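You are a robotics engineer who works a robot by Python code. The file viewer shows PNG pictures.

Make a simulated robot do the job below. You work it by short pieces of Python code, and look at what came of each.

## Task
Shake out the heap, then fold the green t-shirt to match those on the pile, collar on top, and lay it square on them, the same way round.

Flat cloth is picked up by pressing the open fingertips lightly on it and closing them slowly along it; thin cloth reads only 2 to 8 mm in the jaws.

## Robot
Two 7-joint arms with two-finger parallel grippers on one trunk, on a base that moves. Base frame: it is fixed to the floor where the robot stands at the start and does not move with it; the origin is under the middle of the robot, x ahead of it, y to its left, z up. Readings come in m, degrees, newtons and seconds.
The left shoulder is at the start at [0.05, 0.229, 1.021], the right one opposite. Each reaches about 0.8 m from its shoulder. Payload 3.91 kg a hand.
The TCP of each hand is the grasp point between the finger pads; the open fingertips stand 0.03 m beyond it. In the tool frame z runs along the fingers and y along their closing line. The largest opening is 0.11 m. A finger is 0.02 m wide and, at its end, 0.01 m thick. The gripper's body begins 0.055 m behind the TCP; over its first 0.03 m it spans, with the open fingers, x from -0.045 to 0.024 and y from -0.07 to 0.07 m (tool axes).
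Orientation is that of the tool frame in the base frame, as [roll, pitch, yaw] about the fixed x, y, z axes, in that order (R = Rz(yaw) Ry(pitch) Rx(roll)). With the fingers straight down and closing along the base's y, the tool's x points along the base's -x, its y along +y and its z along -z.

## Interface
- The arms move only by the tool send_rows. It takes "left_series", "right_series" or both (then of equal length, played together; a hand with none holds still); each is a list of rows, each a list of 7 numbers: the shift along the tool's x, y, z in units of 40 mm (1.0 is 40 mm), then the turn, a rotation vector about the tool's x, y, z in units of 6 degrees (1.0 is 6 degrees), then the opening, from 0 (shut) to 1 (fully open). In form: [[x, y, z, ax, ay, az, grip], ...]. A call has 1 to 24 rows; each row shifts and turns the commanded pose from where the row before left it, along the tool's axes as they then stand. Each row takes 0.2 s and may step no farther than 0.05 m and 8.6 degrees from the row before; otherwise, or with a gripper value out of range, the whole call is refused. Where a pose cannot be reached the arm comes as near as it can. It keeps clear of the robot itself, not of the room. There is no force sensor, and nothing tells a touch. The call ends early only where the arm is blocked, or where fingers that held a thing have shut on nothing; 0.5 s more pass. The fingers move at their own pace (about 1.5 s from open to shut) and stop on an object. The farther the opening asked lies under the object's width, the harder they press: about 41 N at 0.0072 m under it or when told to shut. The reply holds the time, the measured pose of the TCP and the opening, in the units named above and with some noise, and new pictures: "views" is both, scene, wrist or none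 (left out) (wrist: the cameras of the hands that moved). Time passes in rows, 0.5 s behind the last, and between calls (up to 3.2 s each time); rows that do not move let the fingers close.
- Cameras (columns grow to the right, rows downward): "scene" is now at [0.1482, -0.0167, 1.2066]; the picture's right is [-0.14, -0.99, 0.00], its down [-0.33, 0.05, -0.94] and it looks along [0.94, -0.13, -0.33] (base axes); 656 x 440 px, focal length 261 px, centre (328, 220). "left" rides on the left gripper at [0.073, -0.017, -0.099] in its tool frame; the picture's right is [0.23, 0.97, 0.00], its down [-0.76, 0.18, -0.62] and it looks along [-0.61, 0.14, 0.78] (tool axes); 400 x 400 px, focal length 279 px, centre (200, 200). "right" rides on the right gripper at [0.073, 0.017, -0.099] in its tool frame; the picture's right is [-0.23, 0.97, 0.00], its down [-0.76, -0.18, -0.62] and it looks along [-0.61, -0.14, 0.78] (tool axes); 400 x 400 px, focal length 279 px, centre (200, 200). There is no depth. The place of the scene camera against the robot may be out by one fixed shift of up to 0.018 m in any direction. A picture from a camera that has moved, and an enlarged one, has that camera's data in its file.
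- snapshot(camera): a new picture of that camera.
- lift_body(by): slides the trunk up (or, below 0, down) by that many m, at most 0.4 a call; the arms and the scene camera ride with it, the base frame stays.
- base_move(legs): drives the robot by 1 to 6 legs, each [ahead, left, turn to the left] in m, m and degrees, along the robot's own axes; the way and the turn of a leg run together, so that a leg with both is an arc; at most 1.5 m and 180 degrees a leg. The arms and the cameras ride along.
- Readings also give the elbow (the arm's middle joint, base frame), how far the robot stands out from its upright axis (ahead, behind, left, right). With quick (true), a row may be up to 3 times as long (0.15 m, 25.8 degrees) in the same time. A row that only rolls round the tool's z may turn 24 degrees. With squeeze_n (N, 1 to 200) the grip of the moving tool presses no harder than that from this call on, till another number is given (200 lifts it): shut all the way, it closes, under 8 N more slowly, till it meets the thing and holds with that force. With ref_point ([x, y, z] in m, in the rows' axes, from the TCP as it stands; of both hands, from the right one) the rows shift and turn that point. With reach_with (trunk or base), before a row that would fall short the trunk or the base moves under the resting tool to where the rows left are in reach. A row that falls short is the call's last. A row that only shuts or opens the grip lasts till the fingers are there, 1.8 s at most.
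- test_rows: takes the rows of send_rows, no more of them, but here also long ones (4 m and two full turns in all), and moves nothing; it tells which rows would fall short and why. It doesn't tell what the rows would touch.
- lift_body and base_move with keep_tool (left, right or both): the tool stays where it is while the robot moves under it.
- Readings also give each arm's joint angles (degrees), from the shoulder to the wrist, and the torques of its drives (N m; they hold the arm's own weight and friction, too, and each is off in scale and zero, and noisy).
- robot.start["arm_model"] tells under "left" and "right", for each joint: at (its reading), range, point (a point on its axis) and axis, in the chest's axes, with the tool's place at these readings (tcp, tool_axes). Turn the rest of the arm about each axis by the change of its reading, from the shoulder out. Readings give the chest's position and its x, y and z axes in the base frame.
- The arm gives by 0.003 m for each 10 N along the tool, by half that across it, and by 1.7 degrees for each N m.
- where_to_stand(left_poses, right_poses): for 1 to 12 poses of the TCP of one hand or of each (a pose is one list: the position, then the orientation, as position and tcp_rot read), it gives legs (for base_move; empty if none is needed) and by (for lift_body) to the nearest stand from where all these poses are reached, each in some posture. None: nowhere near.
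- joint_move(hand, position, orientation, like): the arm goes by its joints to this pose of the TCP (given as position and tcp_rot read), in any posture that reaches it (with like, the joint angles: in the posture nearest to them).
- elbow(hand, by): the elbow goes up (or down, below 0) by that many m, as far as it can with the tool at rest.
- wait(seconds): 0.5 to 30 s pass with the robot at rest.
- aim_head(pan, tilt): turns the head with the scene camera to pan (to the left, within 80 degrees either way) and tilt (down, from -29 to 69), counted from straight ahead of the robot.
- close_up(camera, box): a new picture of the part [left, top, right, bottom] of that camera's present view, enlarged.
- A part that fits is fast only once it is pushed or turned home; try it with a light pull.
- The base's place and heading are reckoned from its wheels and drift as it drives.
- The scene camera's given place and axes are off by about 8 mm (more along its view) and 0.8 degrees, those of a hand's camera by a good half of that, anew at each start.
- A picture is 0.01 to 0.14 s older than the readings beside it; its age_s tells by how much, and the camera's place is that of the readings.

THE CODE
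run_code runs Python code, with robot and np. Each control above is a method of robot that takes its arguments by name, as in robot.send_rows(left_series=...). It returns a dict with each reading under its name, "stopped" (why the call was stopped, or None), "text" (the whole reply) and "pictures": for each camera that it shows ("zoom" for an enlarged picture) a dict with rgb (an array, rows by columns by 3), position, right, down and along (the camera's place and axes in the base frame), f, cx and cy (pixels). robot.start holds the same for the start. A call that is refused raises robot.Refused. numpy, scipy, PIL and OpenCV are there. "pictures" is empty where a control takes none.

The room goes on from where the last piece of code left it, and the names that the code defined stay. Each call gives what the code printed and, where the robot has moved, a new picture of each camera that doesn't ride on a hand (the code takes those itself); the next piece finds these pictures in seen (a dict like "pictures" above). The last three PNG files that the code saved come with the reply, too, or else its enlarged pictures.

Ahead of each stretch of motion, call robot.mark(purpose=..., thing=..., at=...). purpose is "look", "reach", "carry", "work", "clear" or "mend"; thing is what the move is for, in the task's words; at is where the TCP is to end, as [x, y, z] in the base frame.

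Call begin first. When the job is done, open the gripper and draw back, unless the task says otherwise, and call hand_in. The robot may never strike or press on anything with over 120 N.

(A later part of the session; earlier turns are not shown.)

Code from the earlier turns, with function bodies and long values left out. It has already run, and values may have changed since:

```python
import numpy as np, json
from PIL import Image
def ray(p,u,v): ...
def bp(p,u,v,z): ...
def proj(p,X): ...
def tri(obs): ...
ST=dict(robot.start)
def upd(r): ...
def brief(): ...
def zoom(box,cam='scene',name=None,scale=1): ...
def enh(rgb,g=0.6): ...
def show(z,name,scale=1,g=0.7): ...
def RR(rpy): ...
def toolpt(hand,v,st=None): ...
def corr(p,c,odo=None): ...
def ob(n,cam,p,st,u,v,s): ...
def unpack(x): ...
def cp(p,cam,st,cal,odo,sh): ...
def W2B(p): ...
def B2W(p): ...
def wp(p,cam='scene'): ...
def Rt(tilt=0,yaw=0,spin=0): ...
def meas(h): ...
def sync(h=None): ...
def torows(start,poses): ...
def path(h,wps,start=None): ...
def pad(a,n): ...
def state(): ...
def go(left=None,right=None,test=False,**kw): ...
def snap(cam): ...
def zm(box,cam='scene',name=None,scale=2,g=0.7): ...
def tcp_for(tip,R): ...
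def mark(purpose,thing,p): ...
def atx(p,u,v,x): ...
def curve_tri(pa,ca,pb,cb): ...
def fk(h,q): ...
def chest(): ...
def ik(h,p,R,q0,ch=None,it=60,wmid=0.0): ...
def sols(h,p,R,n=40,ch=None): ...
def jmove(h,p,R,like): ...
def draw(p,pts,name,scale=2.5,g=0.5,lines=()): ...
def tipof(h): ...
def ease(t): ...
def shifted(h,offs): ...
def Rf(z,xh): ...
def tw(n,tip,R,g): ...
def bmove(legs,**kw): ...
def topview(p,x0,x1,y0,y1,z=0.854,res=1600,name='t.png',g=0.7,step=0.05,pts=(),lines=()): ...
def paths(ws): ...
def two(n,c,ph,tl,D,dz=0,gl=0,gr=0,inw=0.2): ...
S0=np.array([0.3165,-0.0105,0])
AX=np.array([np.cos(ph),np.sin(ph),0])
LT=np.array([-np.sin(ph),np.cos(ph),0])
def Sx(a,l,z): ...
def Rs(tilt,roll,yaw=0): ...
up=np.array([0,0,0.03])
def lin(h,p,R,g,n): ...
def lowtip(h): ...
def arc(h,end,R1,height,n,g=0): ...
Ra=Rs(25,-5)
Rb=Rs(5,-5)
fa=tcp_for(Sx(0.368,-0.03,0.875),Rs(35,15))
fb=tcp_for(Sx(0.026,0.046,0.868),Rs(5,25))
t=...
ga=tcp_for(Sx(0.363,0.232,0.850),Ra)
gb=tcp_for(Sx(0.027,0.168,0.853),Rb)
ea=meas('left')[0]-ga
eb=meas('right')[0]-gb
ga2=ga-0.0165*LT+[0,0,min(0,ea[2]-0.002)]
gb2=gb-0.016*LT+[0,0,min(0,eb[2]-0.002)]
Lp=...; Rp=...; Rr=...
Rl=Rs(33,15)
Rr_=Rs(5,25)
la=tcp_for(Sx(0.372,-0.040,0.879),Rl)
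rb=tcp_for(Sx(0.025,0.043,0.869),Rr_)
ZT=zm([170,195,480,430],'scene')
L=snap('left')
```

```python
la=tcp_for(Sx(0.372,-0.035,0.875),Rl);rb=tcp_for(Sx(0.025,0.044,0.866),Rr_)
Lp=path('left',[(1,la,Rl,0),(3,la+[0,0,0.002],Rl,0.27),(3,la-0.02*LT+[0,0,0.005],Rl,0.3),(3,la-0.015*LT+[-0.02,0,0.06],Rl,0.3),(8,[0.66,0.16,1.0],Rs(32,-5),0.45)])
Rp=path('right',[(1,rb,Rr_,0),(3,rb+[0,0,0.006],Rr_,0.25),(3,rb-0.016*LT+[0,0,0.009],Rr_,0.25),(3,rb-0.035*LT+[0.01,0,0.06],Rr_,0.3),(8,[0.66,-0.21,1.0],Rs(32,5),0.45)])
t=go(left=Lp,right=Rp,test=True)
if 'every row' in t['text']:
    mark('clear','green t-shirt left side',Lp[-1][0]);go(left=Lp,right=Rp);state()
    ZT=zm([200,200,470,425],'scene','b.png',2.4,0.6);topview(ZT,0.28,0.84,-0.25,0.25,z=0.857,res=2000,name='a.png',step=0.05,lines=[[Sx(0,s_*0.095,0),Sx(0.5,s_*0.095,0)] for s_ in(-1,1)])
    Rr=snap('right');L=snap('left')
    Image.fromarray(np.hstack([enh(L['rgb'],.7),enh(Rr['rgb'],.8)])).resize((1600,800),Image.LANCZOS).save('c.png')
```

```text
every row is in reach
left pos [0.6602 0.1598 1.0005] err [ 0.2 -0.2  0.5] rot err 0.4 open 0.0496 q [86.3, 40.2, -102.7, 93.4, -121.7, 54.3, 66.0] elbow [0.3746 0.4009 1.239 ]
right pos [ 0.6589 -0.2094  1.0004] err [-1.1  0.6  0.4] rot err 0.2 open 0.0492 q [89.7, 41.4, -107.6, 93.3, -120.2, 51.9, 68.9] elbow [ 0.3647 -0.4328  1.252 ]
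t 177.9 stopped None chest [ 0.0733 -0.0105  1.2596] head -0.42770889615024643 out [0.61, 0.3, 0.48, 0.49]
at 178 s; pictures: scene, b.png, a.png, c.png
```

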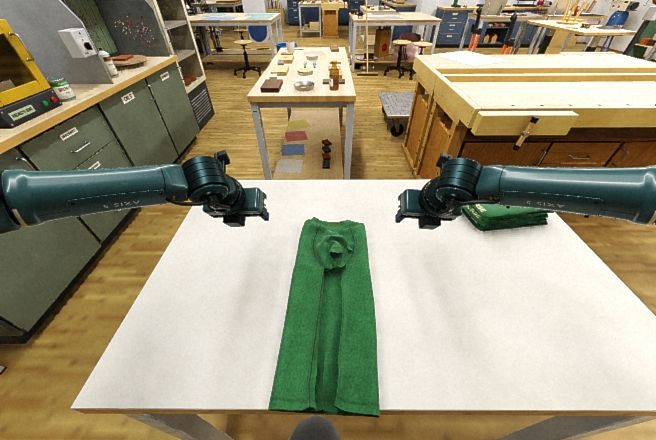

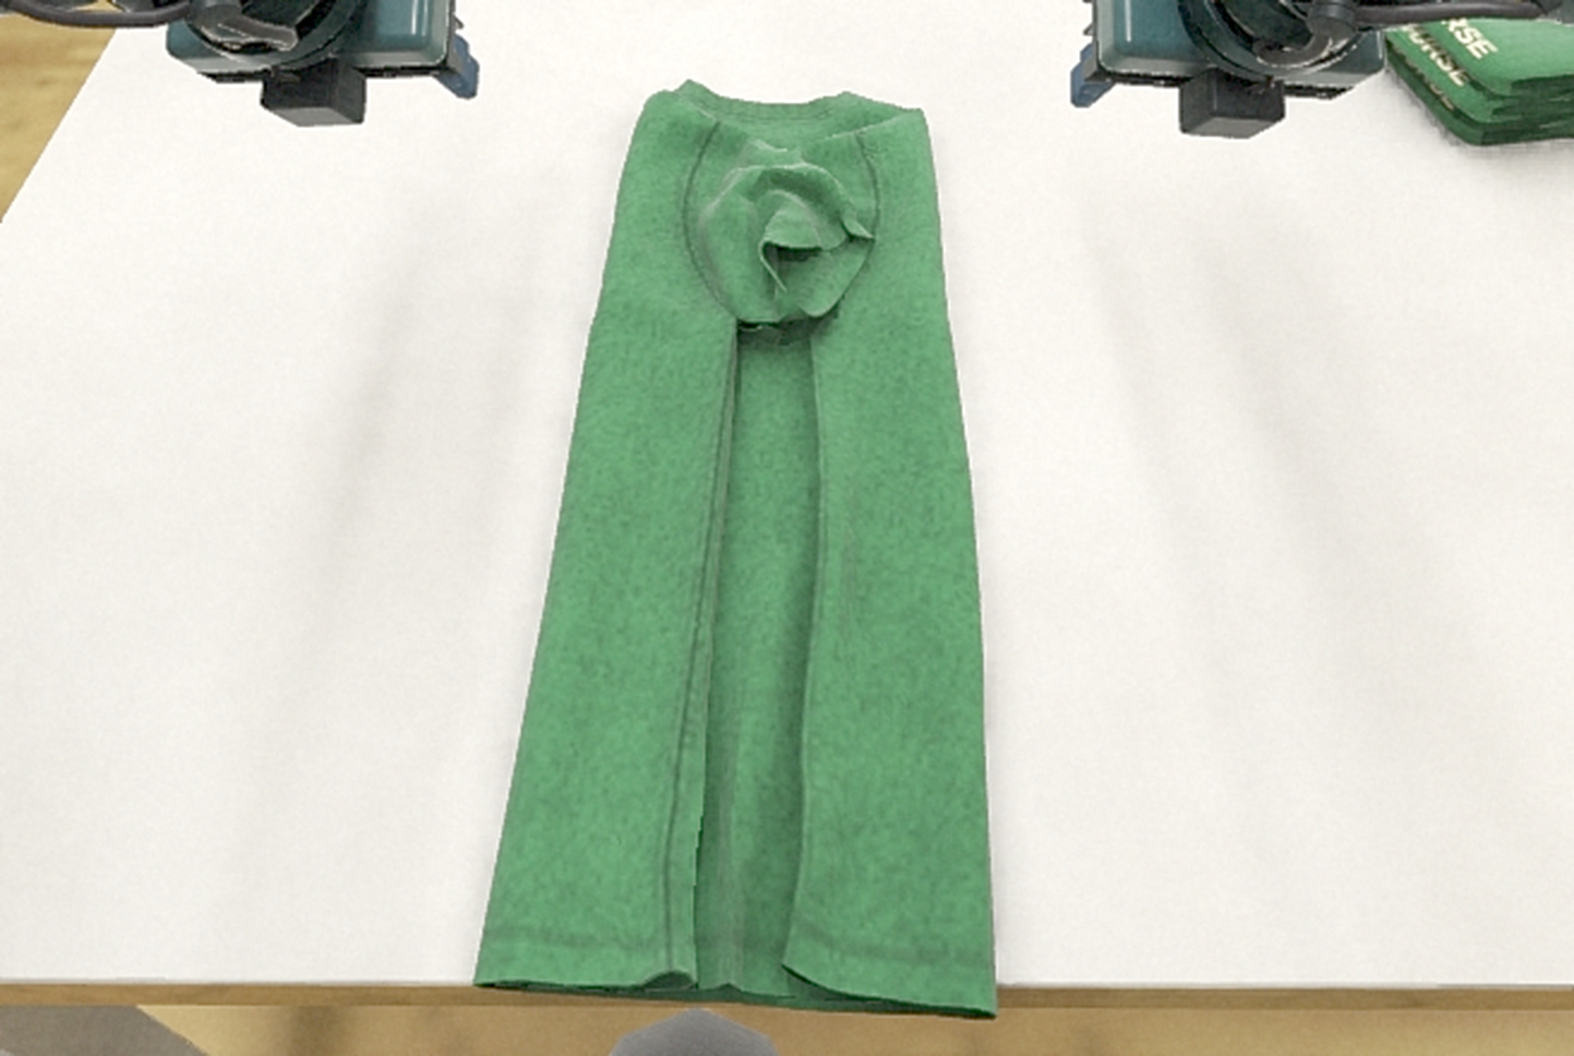

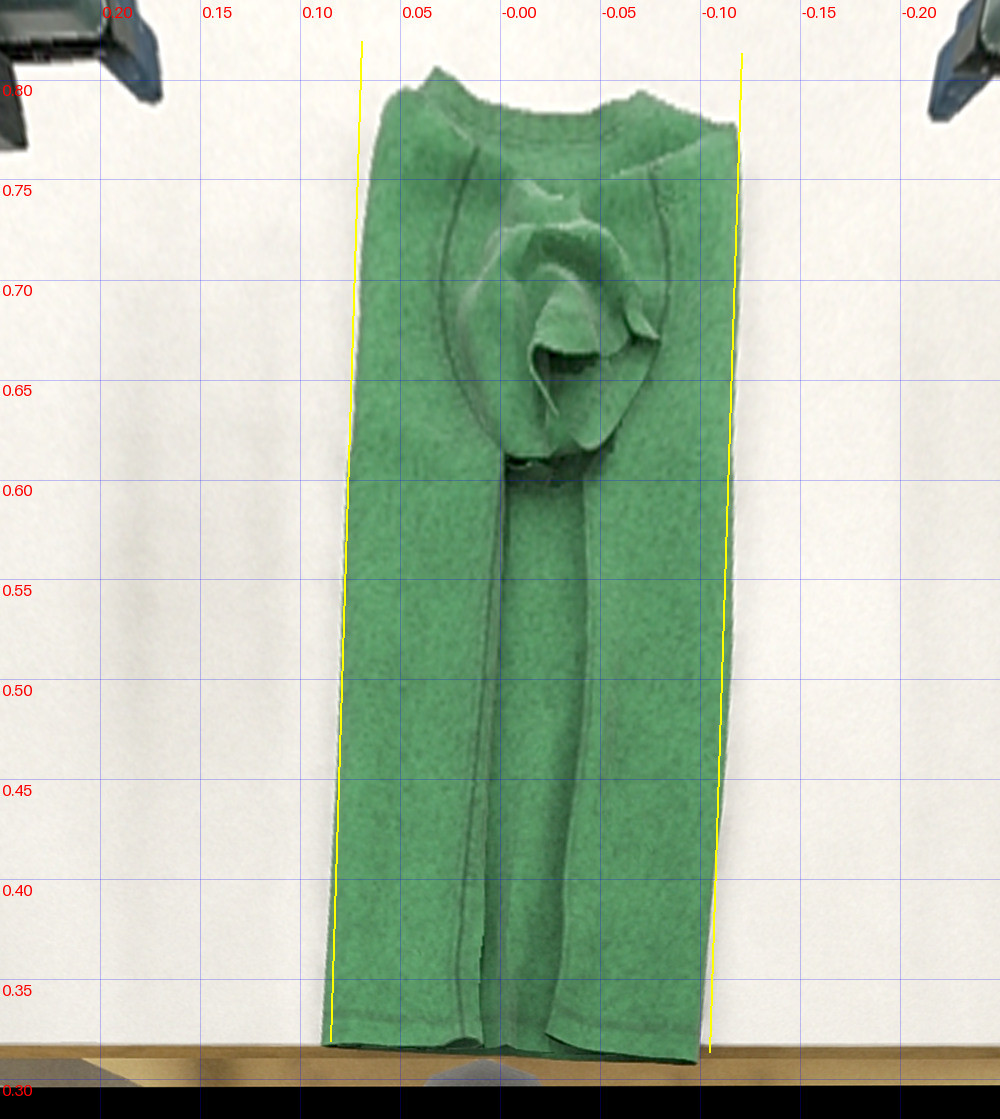

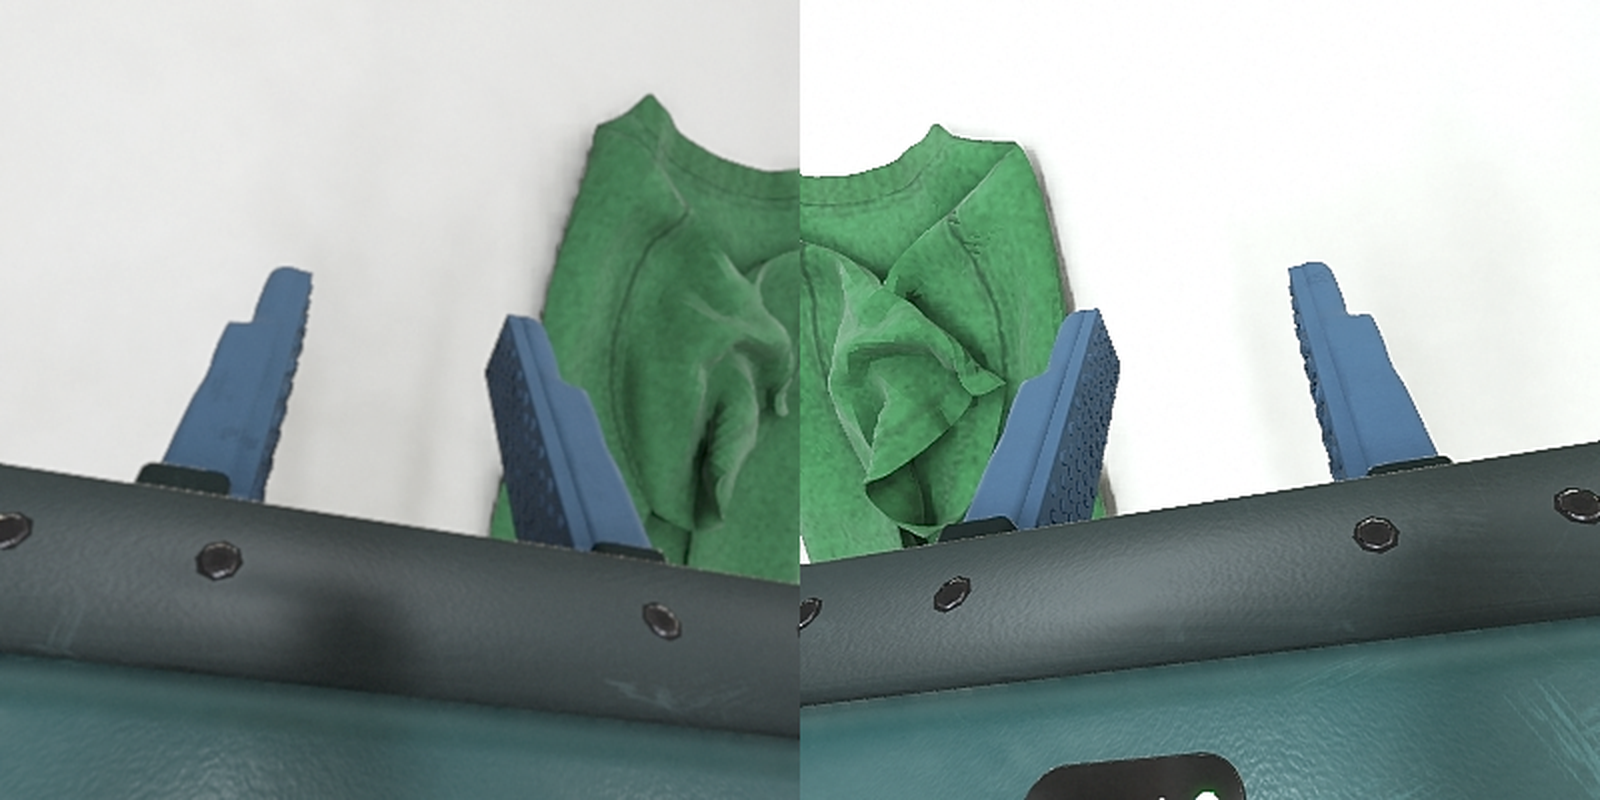

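```python
ZU=zm([285,210,385,277],'scene','a.png',2,0.6);ZRu=zm([0,50,150,290],'right','b.png',2.5,0.8);ZLu=zm([240,35,400,275],'left','c.png',2.5,0.7)
print(tri([(ZT,763/2.4,238/2.4),(Rr,66/2,484/2)]),tri([(ZT,873/2.4,238/2.4),(Rr,205/2,382/2)]))
print('R corner',tri([(ZT,920/2.4,109/2.4),(Rr,219/2,143/2)]),'R collar',tri([(ZT,845/2.4,91/2.4),(Rr,136/2,124/2)]))
print('L corner',tri([(ZT,655/2.4,94/2.4),(L,597/2,127/2)]),'L collar',tri([(ZT,689/2.4,79/2.4),(L,650/2,94/2)]))
```

```text
(array([ 0.6372, -0.0147,  0.8992]), [array([-1.2, -1.7]), array([2.9, 0.9])]) (array([ 0.6708, -0.0771,  0.86  ]), [array([-1.5, -1.7]), array([2.9, 1.2])])
R corner (array([ 0.7826, -0.115 ,  0.8567]), [array([-1.3, -1.9]), array([3.4, 2.3])]) R collar (array([ 0.8077, -0.0689,  0.8499]), [array([-1.1, -2.1]), array([3.6, 2.6])])
L corner (array([0.7858, 0.0535, 0.8615]), [array([-0.6,  0.8]), array([ 1.5, -1.1])]) L collar (array([0.8048, 0.031 , 0.8604]), [array([ 0.4, -0.7]), array([-1.2,  1. ])])
at 178 s; pictures: a.png, b.png, c.png
```

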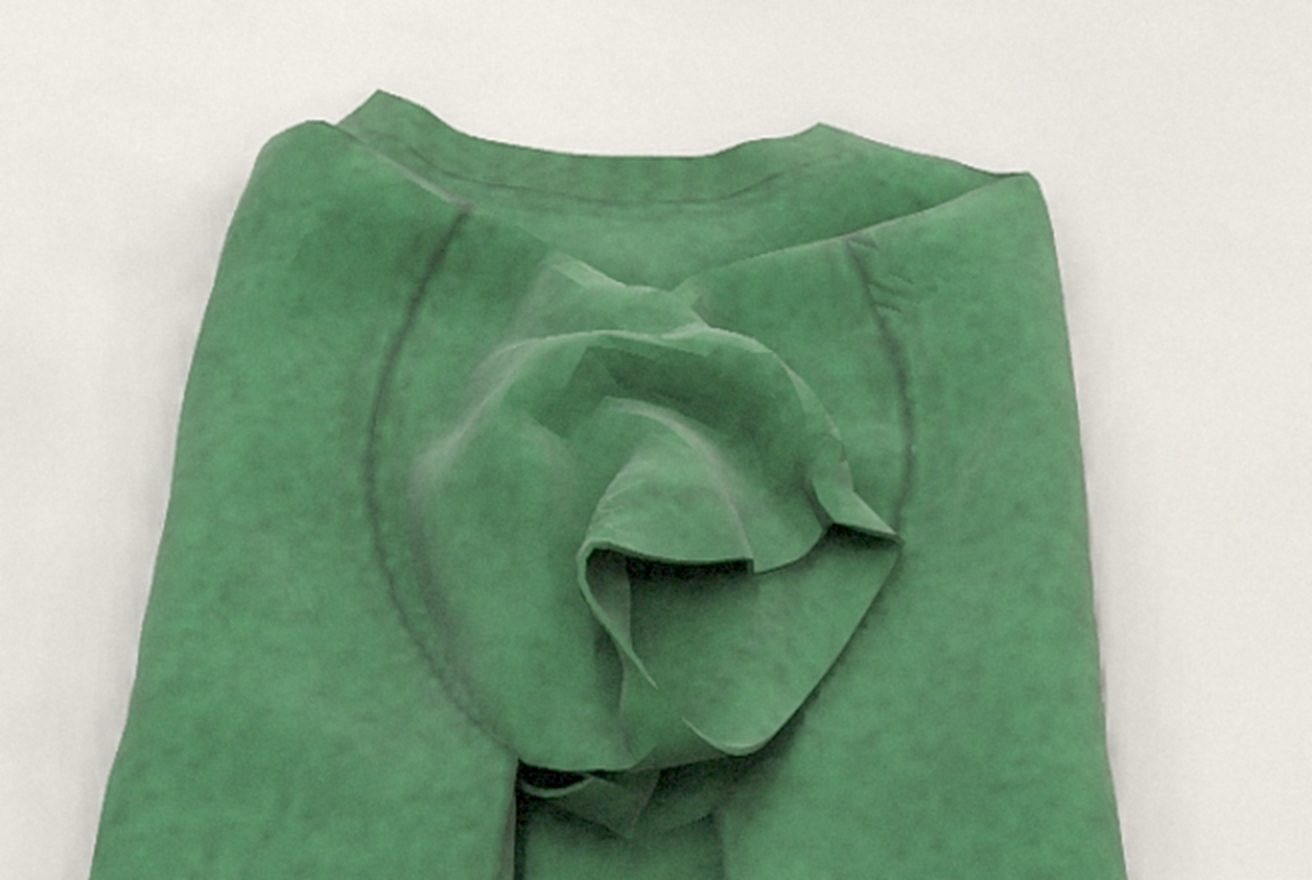

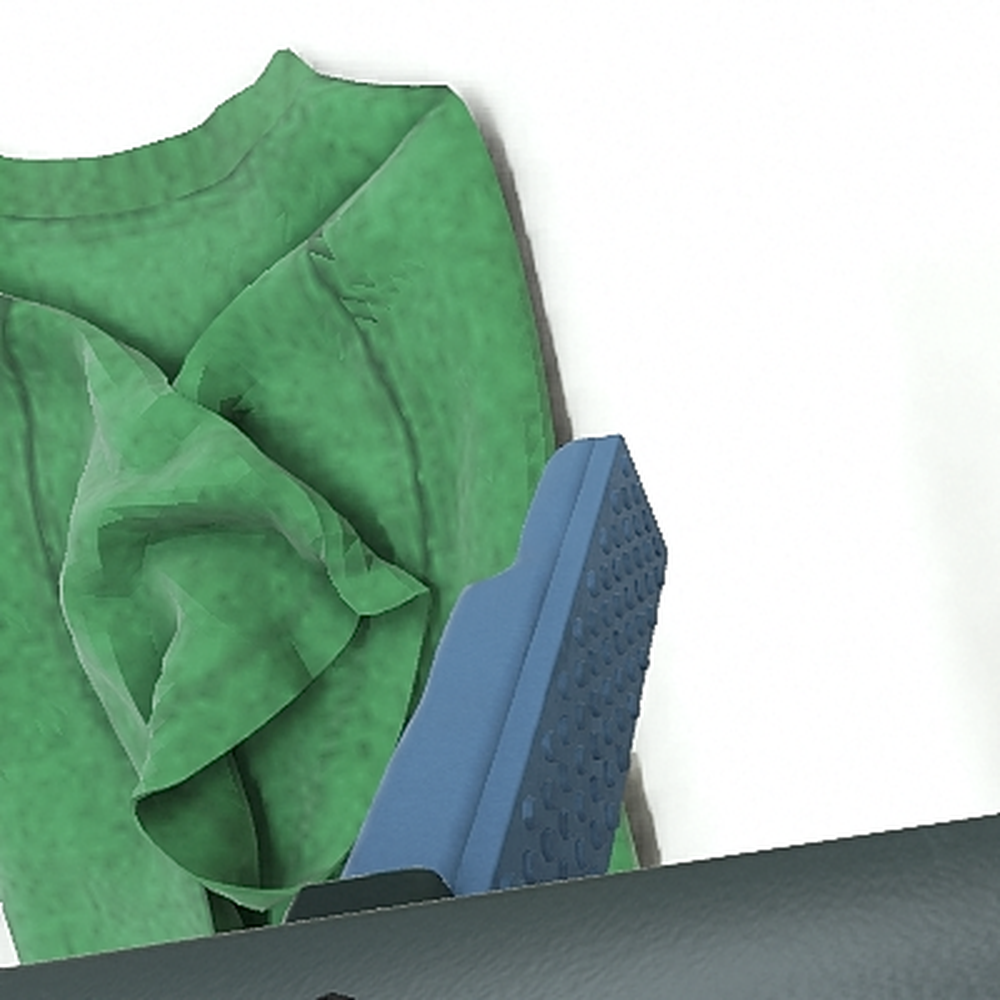

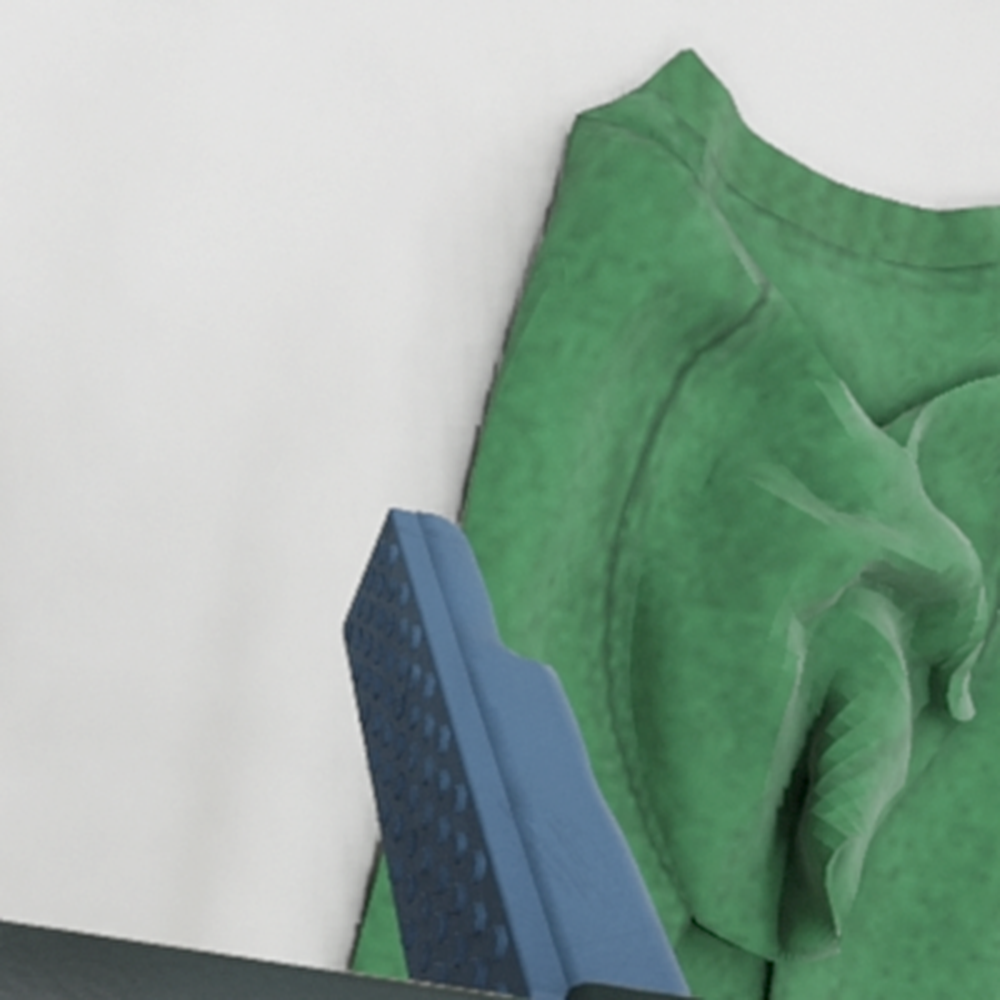

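```python
def Rc(side,ang,lean,pitch):
    "side +1 left, -1 right; closing line turned outward by ang; lean inward in the pad plane; pitch along the closing line"
    a=np.radians(ang);n=np.array([np.cos(a),side*np.sin(a),0]);t=np.array([np.sin(a),-side*np.cos(a),0])
    z=np.array([0,0,-1.])+np.tan(np.radians(lean))*t;z/=np.linalg.norm(z);x_=np.cross(z,n);x_*=np.sign(x_@t)
    z=z*np.cos(np.radians(pitch))+n*np.sin(np.radians(pitch))
    return Rf(z,x_),n
RA,nA=Rc(1,23,32,-5);RB,nB=Rc(-1,25,32,-5)
EL=np.array([0.789,0.052,0.8505]);ER=np.array([0.784,-0.110,0.8535])
gA=tcp_for(EL-0.009*nA,RA);gB=tcp_for(ER-0.009*nB,RB)
c,C=chest();ch2=(c+[0.04,0,-0.11],C)
for h,g_,R_ in(('left',gA,RA),('right',gB,RB)):print(h,ik(h,g_,R_,ST[h+'_joint angles'],ch2))
mark('reach','green t-shirt shoulders',gA)
upd(robot.lift_body(by=-0.11,keep_tool='both'));sync();print(ST['stopped'])
bmove([[0.04,0,0]]);state()
Lp=path('left',[(10,gA+up,RA,0.36)]);Rp=path('right',[(10,gB+up,RB,0.36)])
t=go(left=Lp+[(gA,RA,0.36)],right=Rp+[(gB,RB,0.36)],test=True)
if 'every row' in t['text']:
    go(left=Lp,right=Rp);state()
    Rr=snap('right');L=snap('left')
    draw(L,[EL-0.029*nA,EL+0.011*nA],'a.png',2.5,0.7);draw(Rr,[ER-0.029*nB,ER+0.011*nB],'b.png',2.5,0.8)
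```

```text
left (array([ 79.3149,   6.8197, -88.4176,  25.1023, -64.9947,  64.9362,
       -58.5429]), np.float64(5.9642257703209916e-05), array([0.4702, 0.2325, 1.0927]))
right (array([ 80.3435,  13.0303, -91.7561,  32.9379, -62.565 ,  63.1184,
       -56.2557]), np.float64(1.7097112447372427e-05), array([ 0.463 , -0.2928,  1.0975]))
None
left pos [0.7008 0.1591 0.9999] err [0. 0. 0.] rot err 0.0 open 0.0496 q [96.4, 42.1, -97.1, 96.4, -110.2, 64.5, 60.2] elbow [0.4098 0.408  1.1758]
right pos [ 0.6996 -0.2099  1.0005] err [0. 0. 0.] rot err 0.0 open 0.0492 q [100.3, 43.5, -102.3, 96.2, -108.3, 62.1, 61.7] elbow [ 0.395  -0.4412  1.1898]
t 181.4 stopped None chest [ 0.1141 -0.011   1.1515] head -0.6277088961502466 out [0.61, 0.3, 0.49, 0.5]
every row is in reach
left pos [0.7801 0.056  0.9119] err [-0.1 -0.2  0.8] rot err 0.3 open 0.0404 q [80.3, 9.7, -82.2, 31.2, -71.8, 67.2, -53.7] elbow [0.4709 0.2473 1.1021]
right pos [ 0.7758 -0.1149  0.9149] err [ 0.7 -0.9  0.8] rot err 0.3 open 0.0404 q [81.1, 15.0, -85.5, 37.0, -69.1, 66.0, -52.3] elbow [ 0.4629 -0.3037  1.1061]
t 184.5 stopped None chest [ 0.1139 -0.011   1.1516] head -0.7277088961502463 out [0.72, 0.3, 0.33, 0.35]
at 185 s; pictures: scene, a.png, b.png
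```

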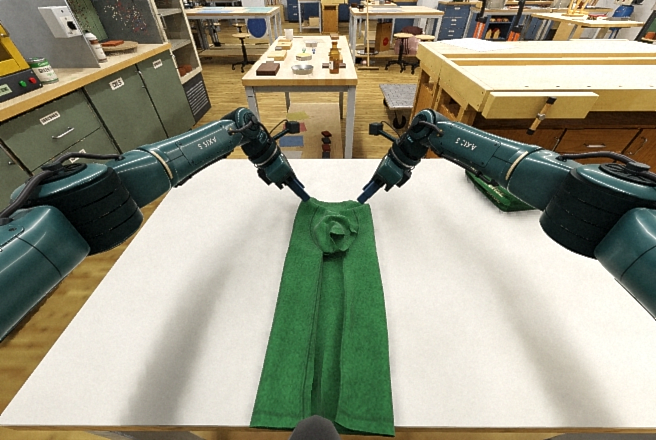

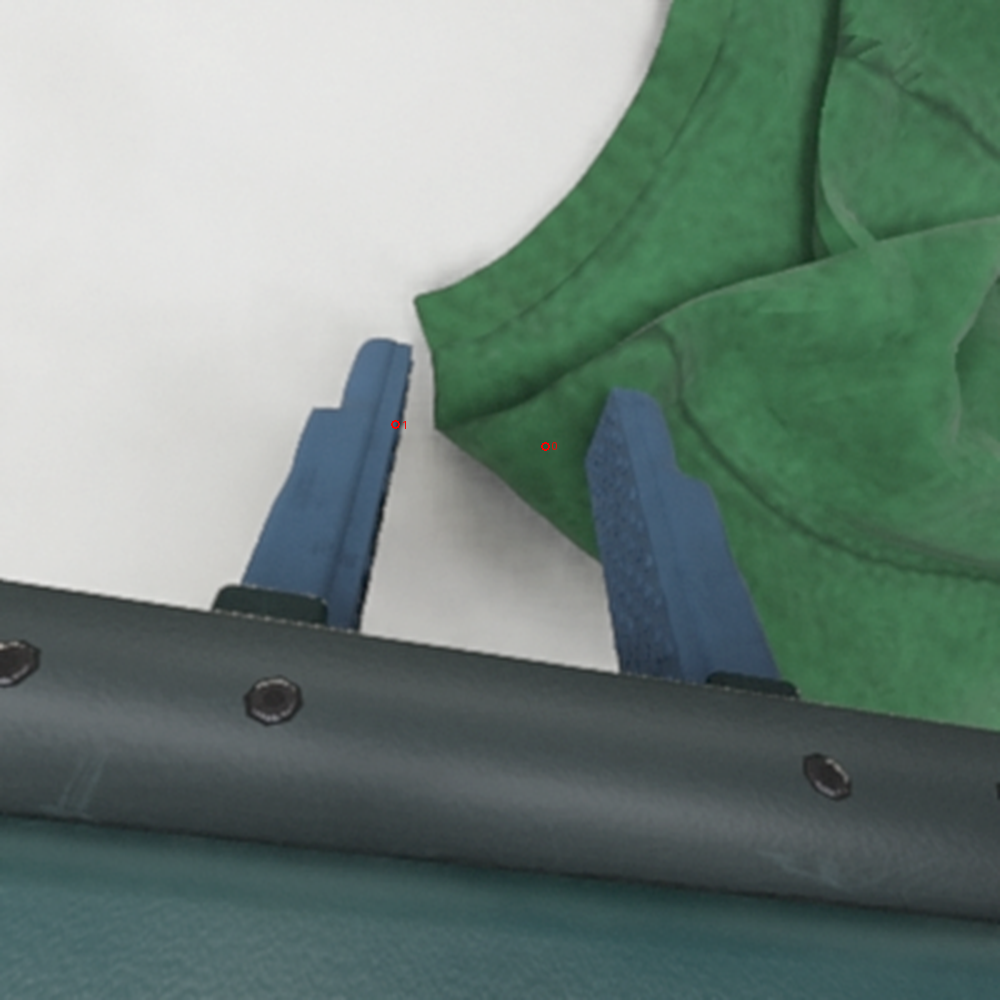

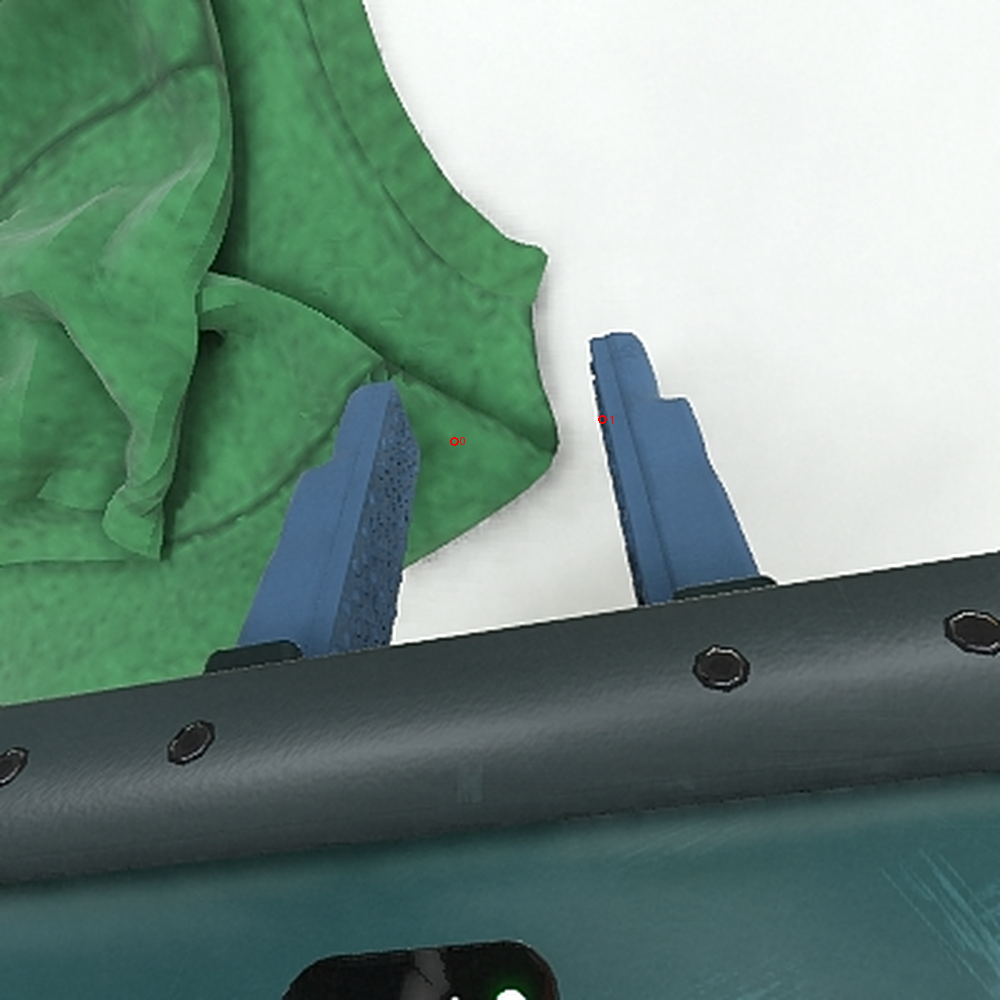

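```python
tA=np.array([nA[1],-nA[0],0]);tB=np.array([-nB[1],nB[0],0])
gA=tcp_for(EL-0.011*nA+0.004*tA,RA);gB=tcp_for(ER-0.012*nB+0.001*tB,RB)
mark('reach','green t-shirt shoulders',gA)
go(left=path('left',[(3,gA,RA,0.37),(1,None,None,None)]),right=path('right',[(3,gB,RB,0.37),(1,None,None,None)]))
ea=meas('left')[0]-gA;eb=meas('right')[0]-gB;print(ea,eb)
gA2=gA-0.016*nA+[0,0,min(0,ea[2]-0.003)];gB2=gB-0.016*nB+[0,0,min(0,eb[2]-0.003)]
go(left=pad(lin('left',gA2,RA,0,5),8),right=lin('right',gB2,RB,0,5));state()
Rr=snap('right');L=snap('left')
Image.fromarray(np.hstack([enh(L['rgb'],.7),enh(Rr['rgb'],.8)])).resize((1600,800),Image.LANCZOS).save('c.png')
print(tipof('left'),tipof('right'))
```

```text
[-0.0006  0.0004  0.0034] [ 0.0001 -0.0014  0.004 ]
left pos [0.7655 0.0453 0.8854] err [ 0.3 -0.2  4.3] rot err 0.6 open 0.0032 q [77.3, 12.0, -83.3, 38.0, -73.2, 62.9, -50.4] elbow [0.466  0.2601 1.0859]
right pos [ 0.7597 -0.106   0.8894] err [ 1.4 -1.   5.3] rot err 0.8 open 0.0028 q [78.4, 17.9, -86.5, 44.6, -70.8, 61.3, -49.0] elbow [ 0.4564 -0.319   1.092 ]
t 187.1 stopped None chest [ 0.1131 -0.0109  1.1516] head -0.6277088961502466 out [0.7, 0.3, 0.34, 0.37]
[0.769  0.03   0.8558] [ 0.7626 -0.0896  0.8588]
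at 187 s; pictures: scene, c.png
```

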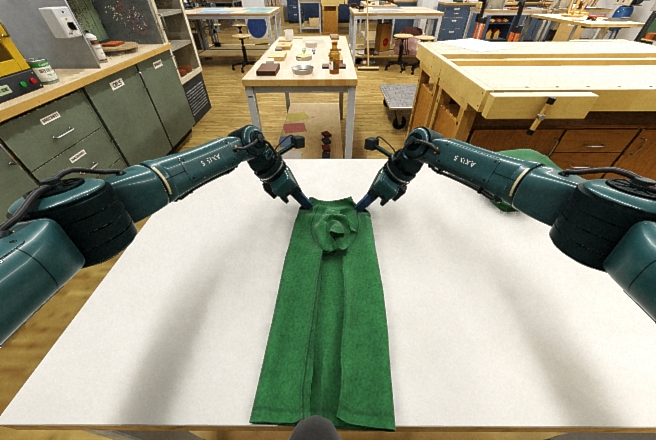

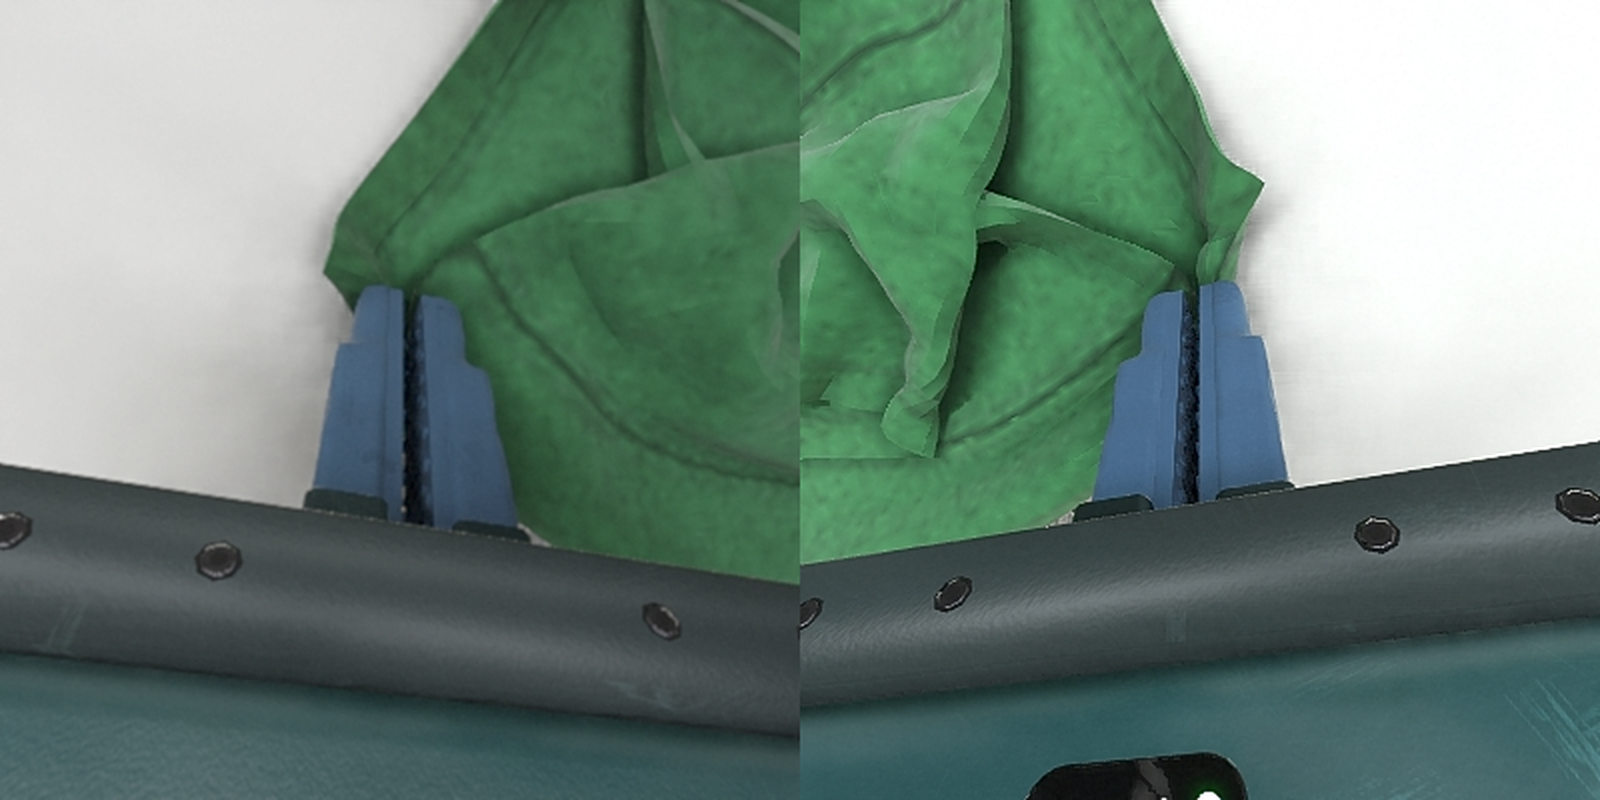

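```python
tl0,tr0=tipof('left'),tipof('right')
RA1,_=Rc(1,8,30,10);RB1,_=Rc(-1,8,30,10)
Lp=path('left',[tw(3,tl0+[-0.008,0,0.04],RA,0),tw(6,[0.68,tl0[1]+0.004,0.985],RA1,0)])
Rp=path('right',[tw(3,tr0+[-0.008,0,0.04],RB,0),tw(6,[0.674,tr0[1]+0.001,0.988],RB1,0)])
mark('work','green t-shirt shoulders',Lp[-1][0])
go(left=Lp,right=Rp);state()
ZU=zm([240,130,440,280],'scene','a.png',2,0.6)
Rr=snap('right');L=snap('left')
Image.fromarray(np.hstack([enh(L['rgb'],.7),enh(Rr['rgb'],.8)])).resize((1600,800),Image.LANCZOS).save('c.png')
```

```text
left pos [0.6723 0.047  1.011 ] err [-0.5 -0.9  0.4] rot err 0.1 open 0.0032 q [91.5, 33.3, -88.2, 87.5, -84.2, 61.5, -25.7] elbow [0.4366 0.369  1.159 ]
right pos [ 0.6673 -0.1038  1.014 ] err [ 0.5 -1.3  0.4] rot err 0.1 open 0.0028 q [93.5, 37.2, -90.5, 89.1, -80.5, 60.9, -29.6] elbow [ 0.4191 -0.4135  1.167 ]
t 189.4 stopped None chest [ 0.1142 -0.011   1.1509] head -0.6277088961502466 out [0.6, 0.3, 0.45, 0.46]
at 190 s; pictures: scene, a.png, c.png
```

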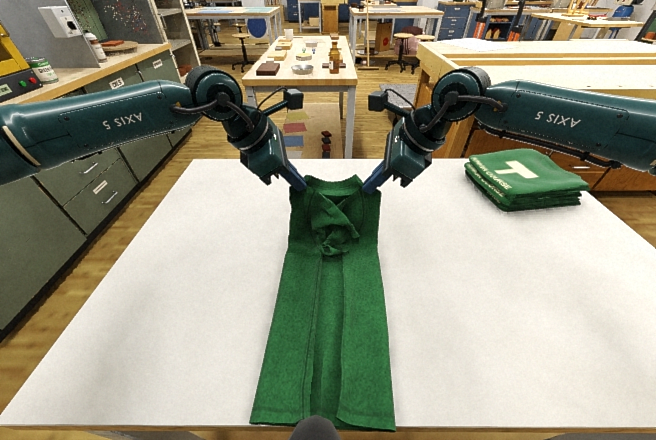

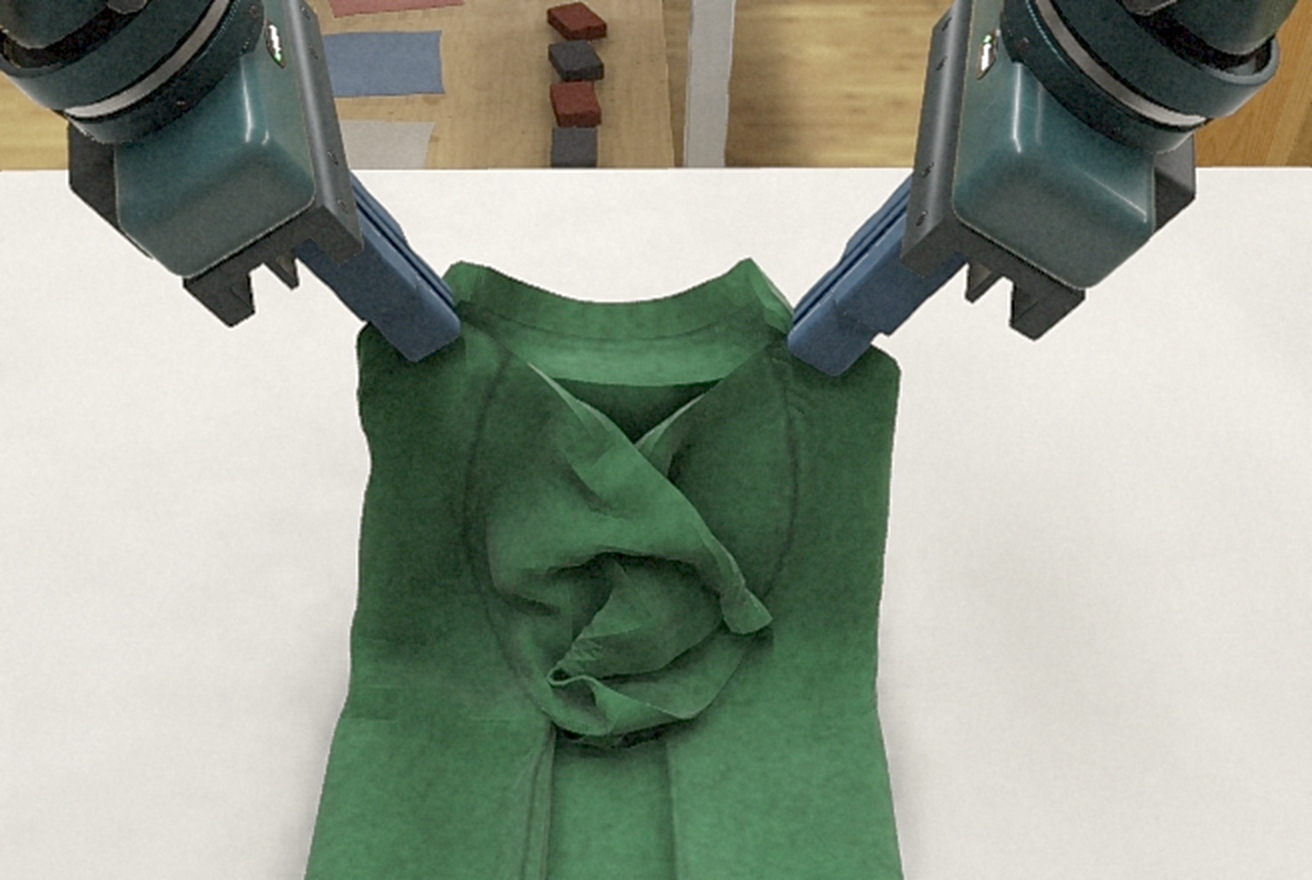

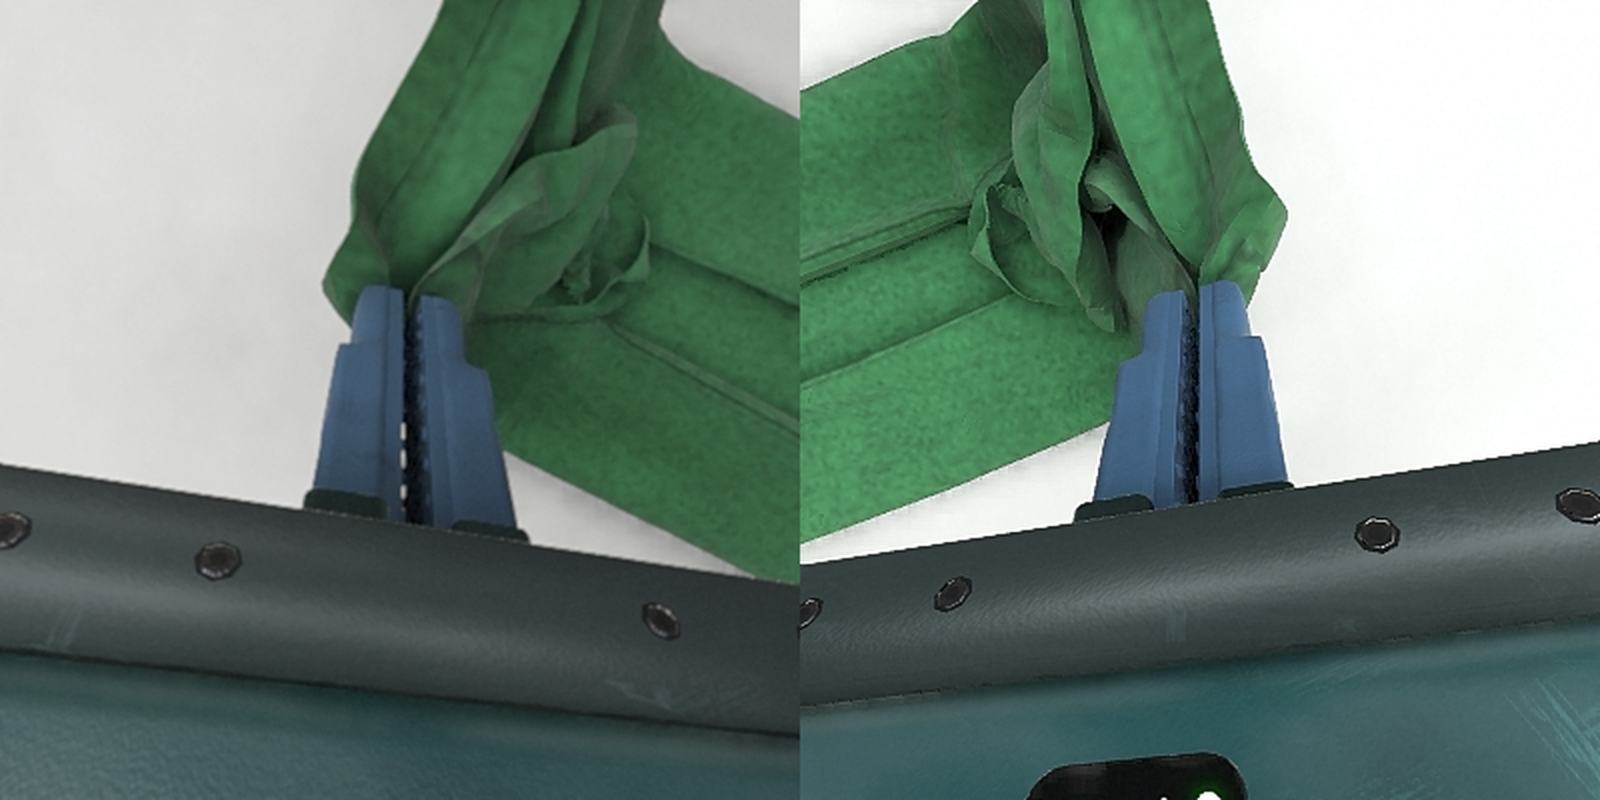

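```python
mark('work','green t-shirt shoulders',[0.35,0.04,0.9])
bmove([[-0.21,0,0]])
def toS(p): d=np.array(p)-S0;return np.array([d@AX,d@LT,p[2]])
print(toS(tl0),toS(tr0))
RA2,_=Rc(1,-15,22,40);RB2,_=Rc(-1,-15,22,40)
fl=Sx(0.062,toS(tl0)[1]+0.006,0.884);fr=Sx(0.062,toS(tr0)[1]+0.003,0.886)
Lp=path('left',[tw(4,(tipof('left')+fl)/2+[-0.01,0,0.005],Rc(1,-4,26,25)[0],0),tw(5,fl,RA2,0)]);Rp=path('right',[tw(4,(tipof('right')+fr)/2+[-0.01,0,0.005],Rc(-1,-4,26,25)[0],0),tw(5,fr,RB2,0)])
t=go(left=Lp,right=Rp,test=True)
if 'every row' in t['text']:
    go(left=Lp,right=Rp);state()
    S=snap('scene');c_=proj(S,[0.45,-0.01,0.86]);ZT=zm([c_[0]-90,c_[1]-60,c_[0]+90,c_[1]+60],'scene','a.png',2,0.6)
    Rr=snap('right');L=snap('left')
    Image.fromarray(np.hstack([enh(L['rgb'],.7),enh(Rr['rgb'],.8)])).resize((1600,800),Image.LANCZOS).save('c.png')
```

```text
[0.451  0.0547 0.8558] [ 0.4484 -0.065   0.8588]
every row is in reach
left pos [0.364  0.0615 0.9055] err [0.1 0.  0.2] rot err 0.2 open 0.0032 q [78.1, 46.5, -99.4, 122.0, -143.7, 48.0, -1.2] elbow [0.1807 0.4295 1.1018]
right pos [ 0.3594 -0.0875  0.9075] err [-0.7  0.3  0.2] rot err 0.2 open 0.0028 q [80.4, 47.1, -101.6, 122.5, -142.5, 46.4, -1.6] elbow [ 0.1734 -0.4535  1.11  ]
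t 194.7 stopped None chest [-0.0949 -0.0087  1.1518] head -0.8277088961502468 out [0.49, 0.3, 0.5, 0.51]
at 195 s; pictures: scene, a.png, c.png
```

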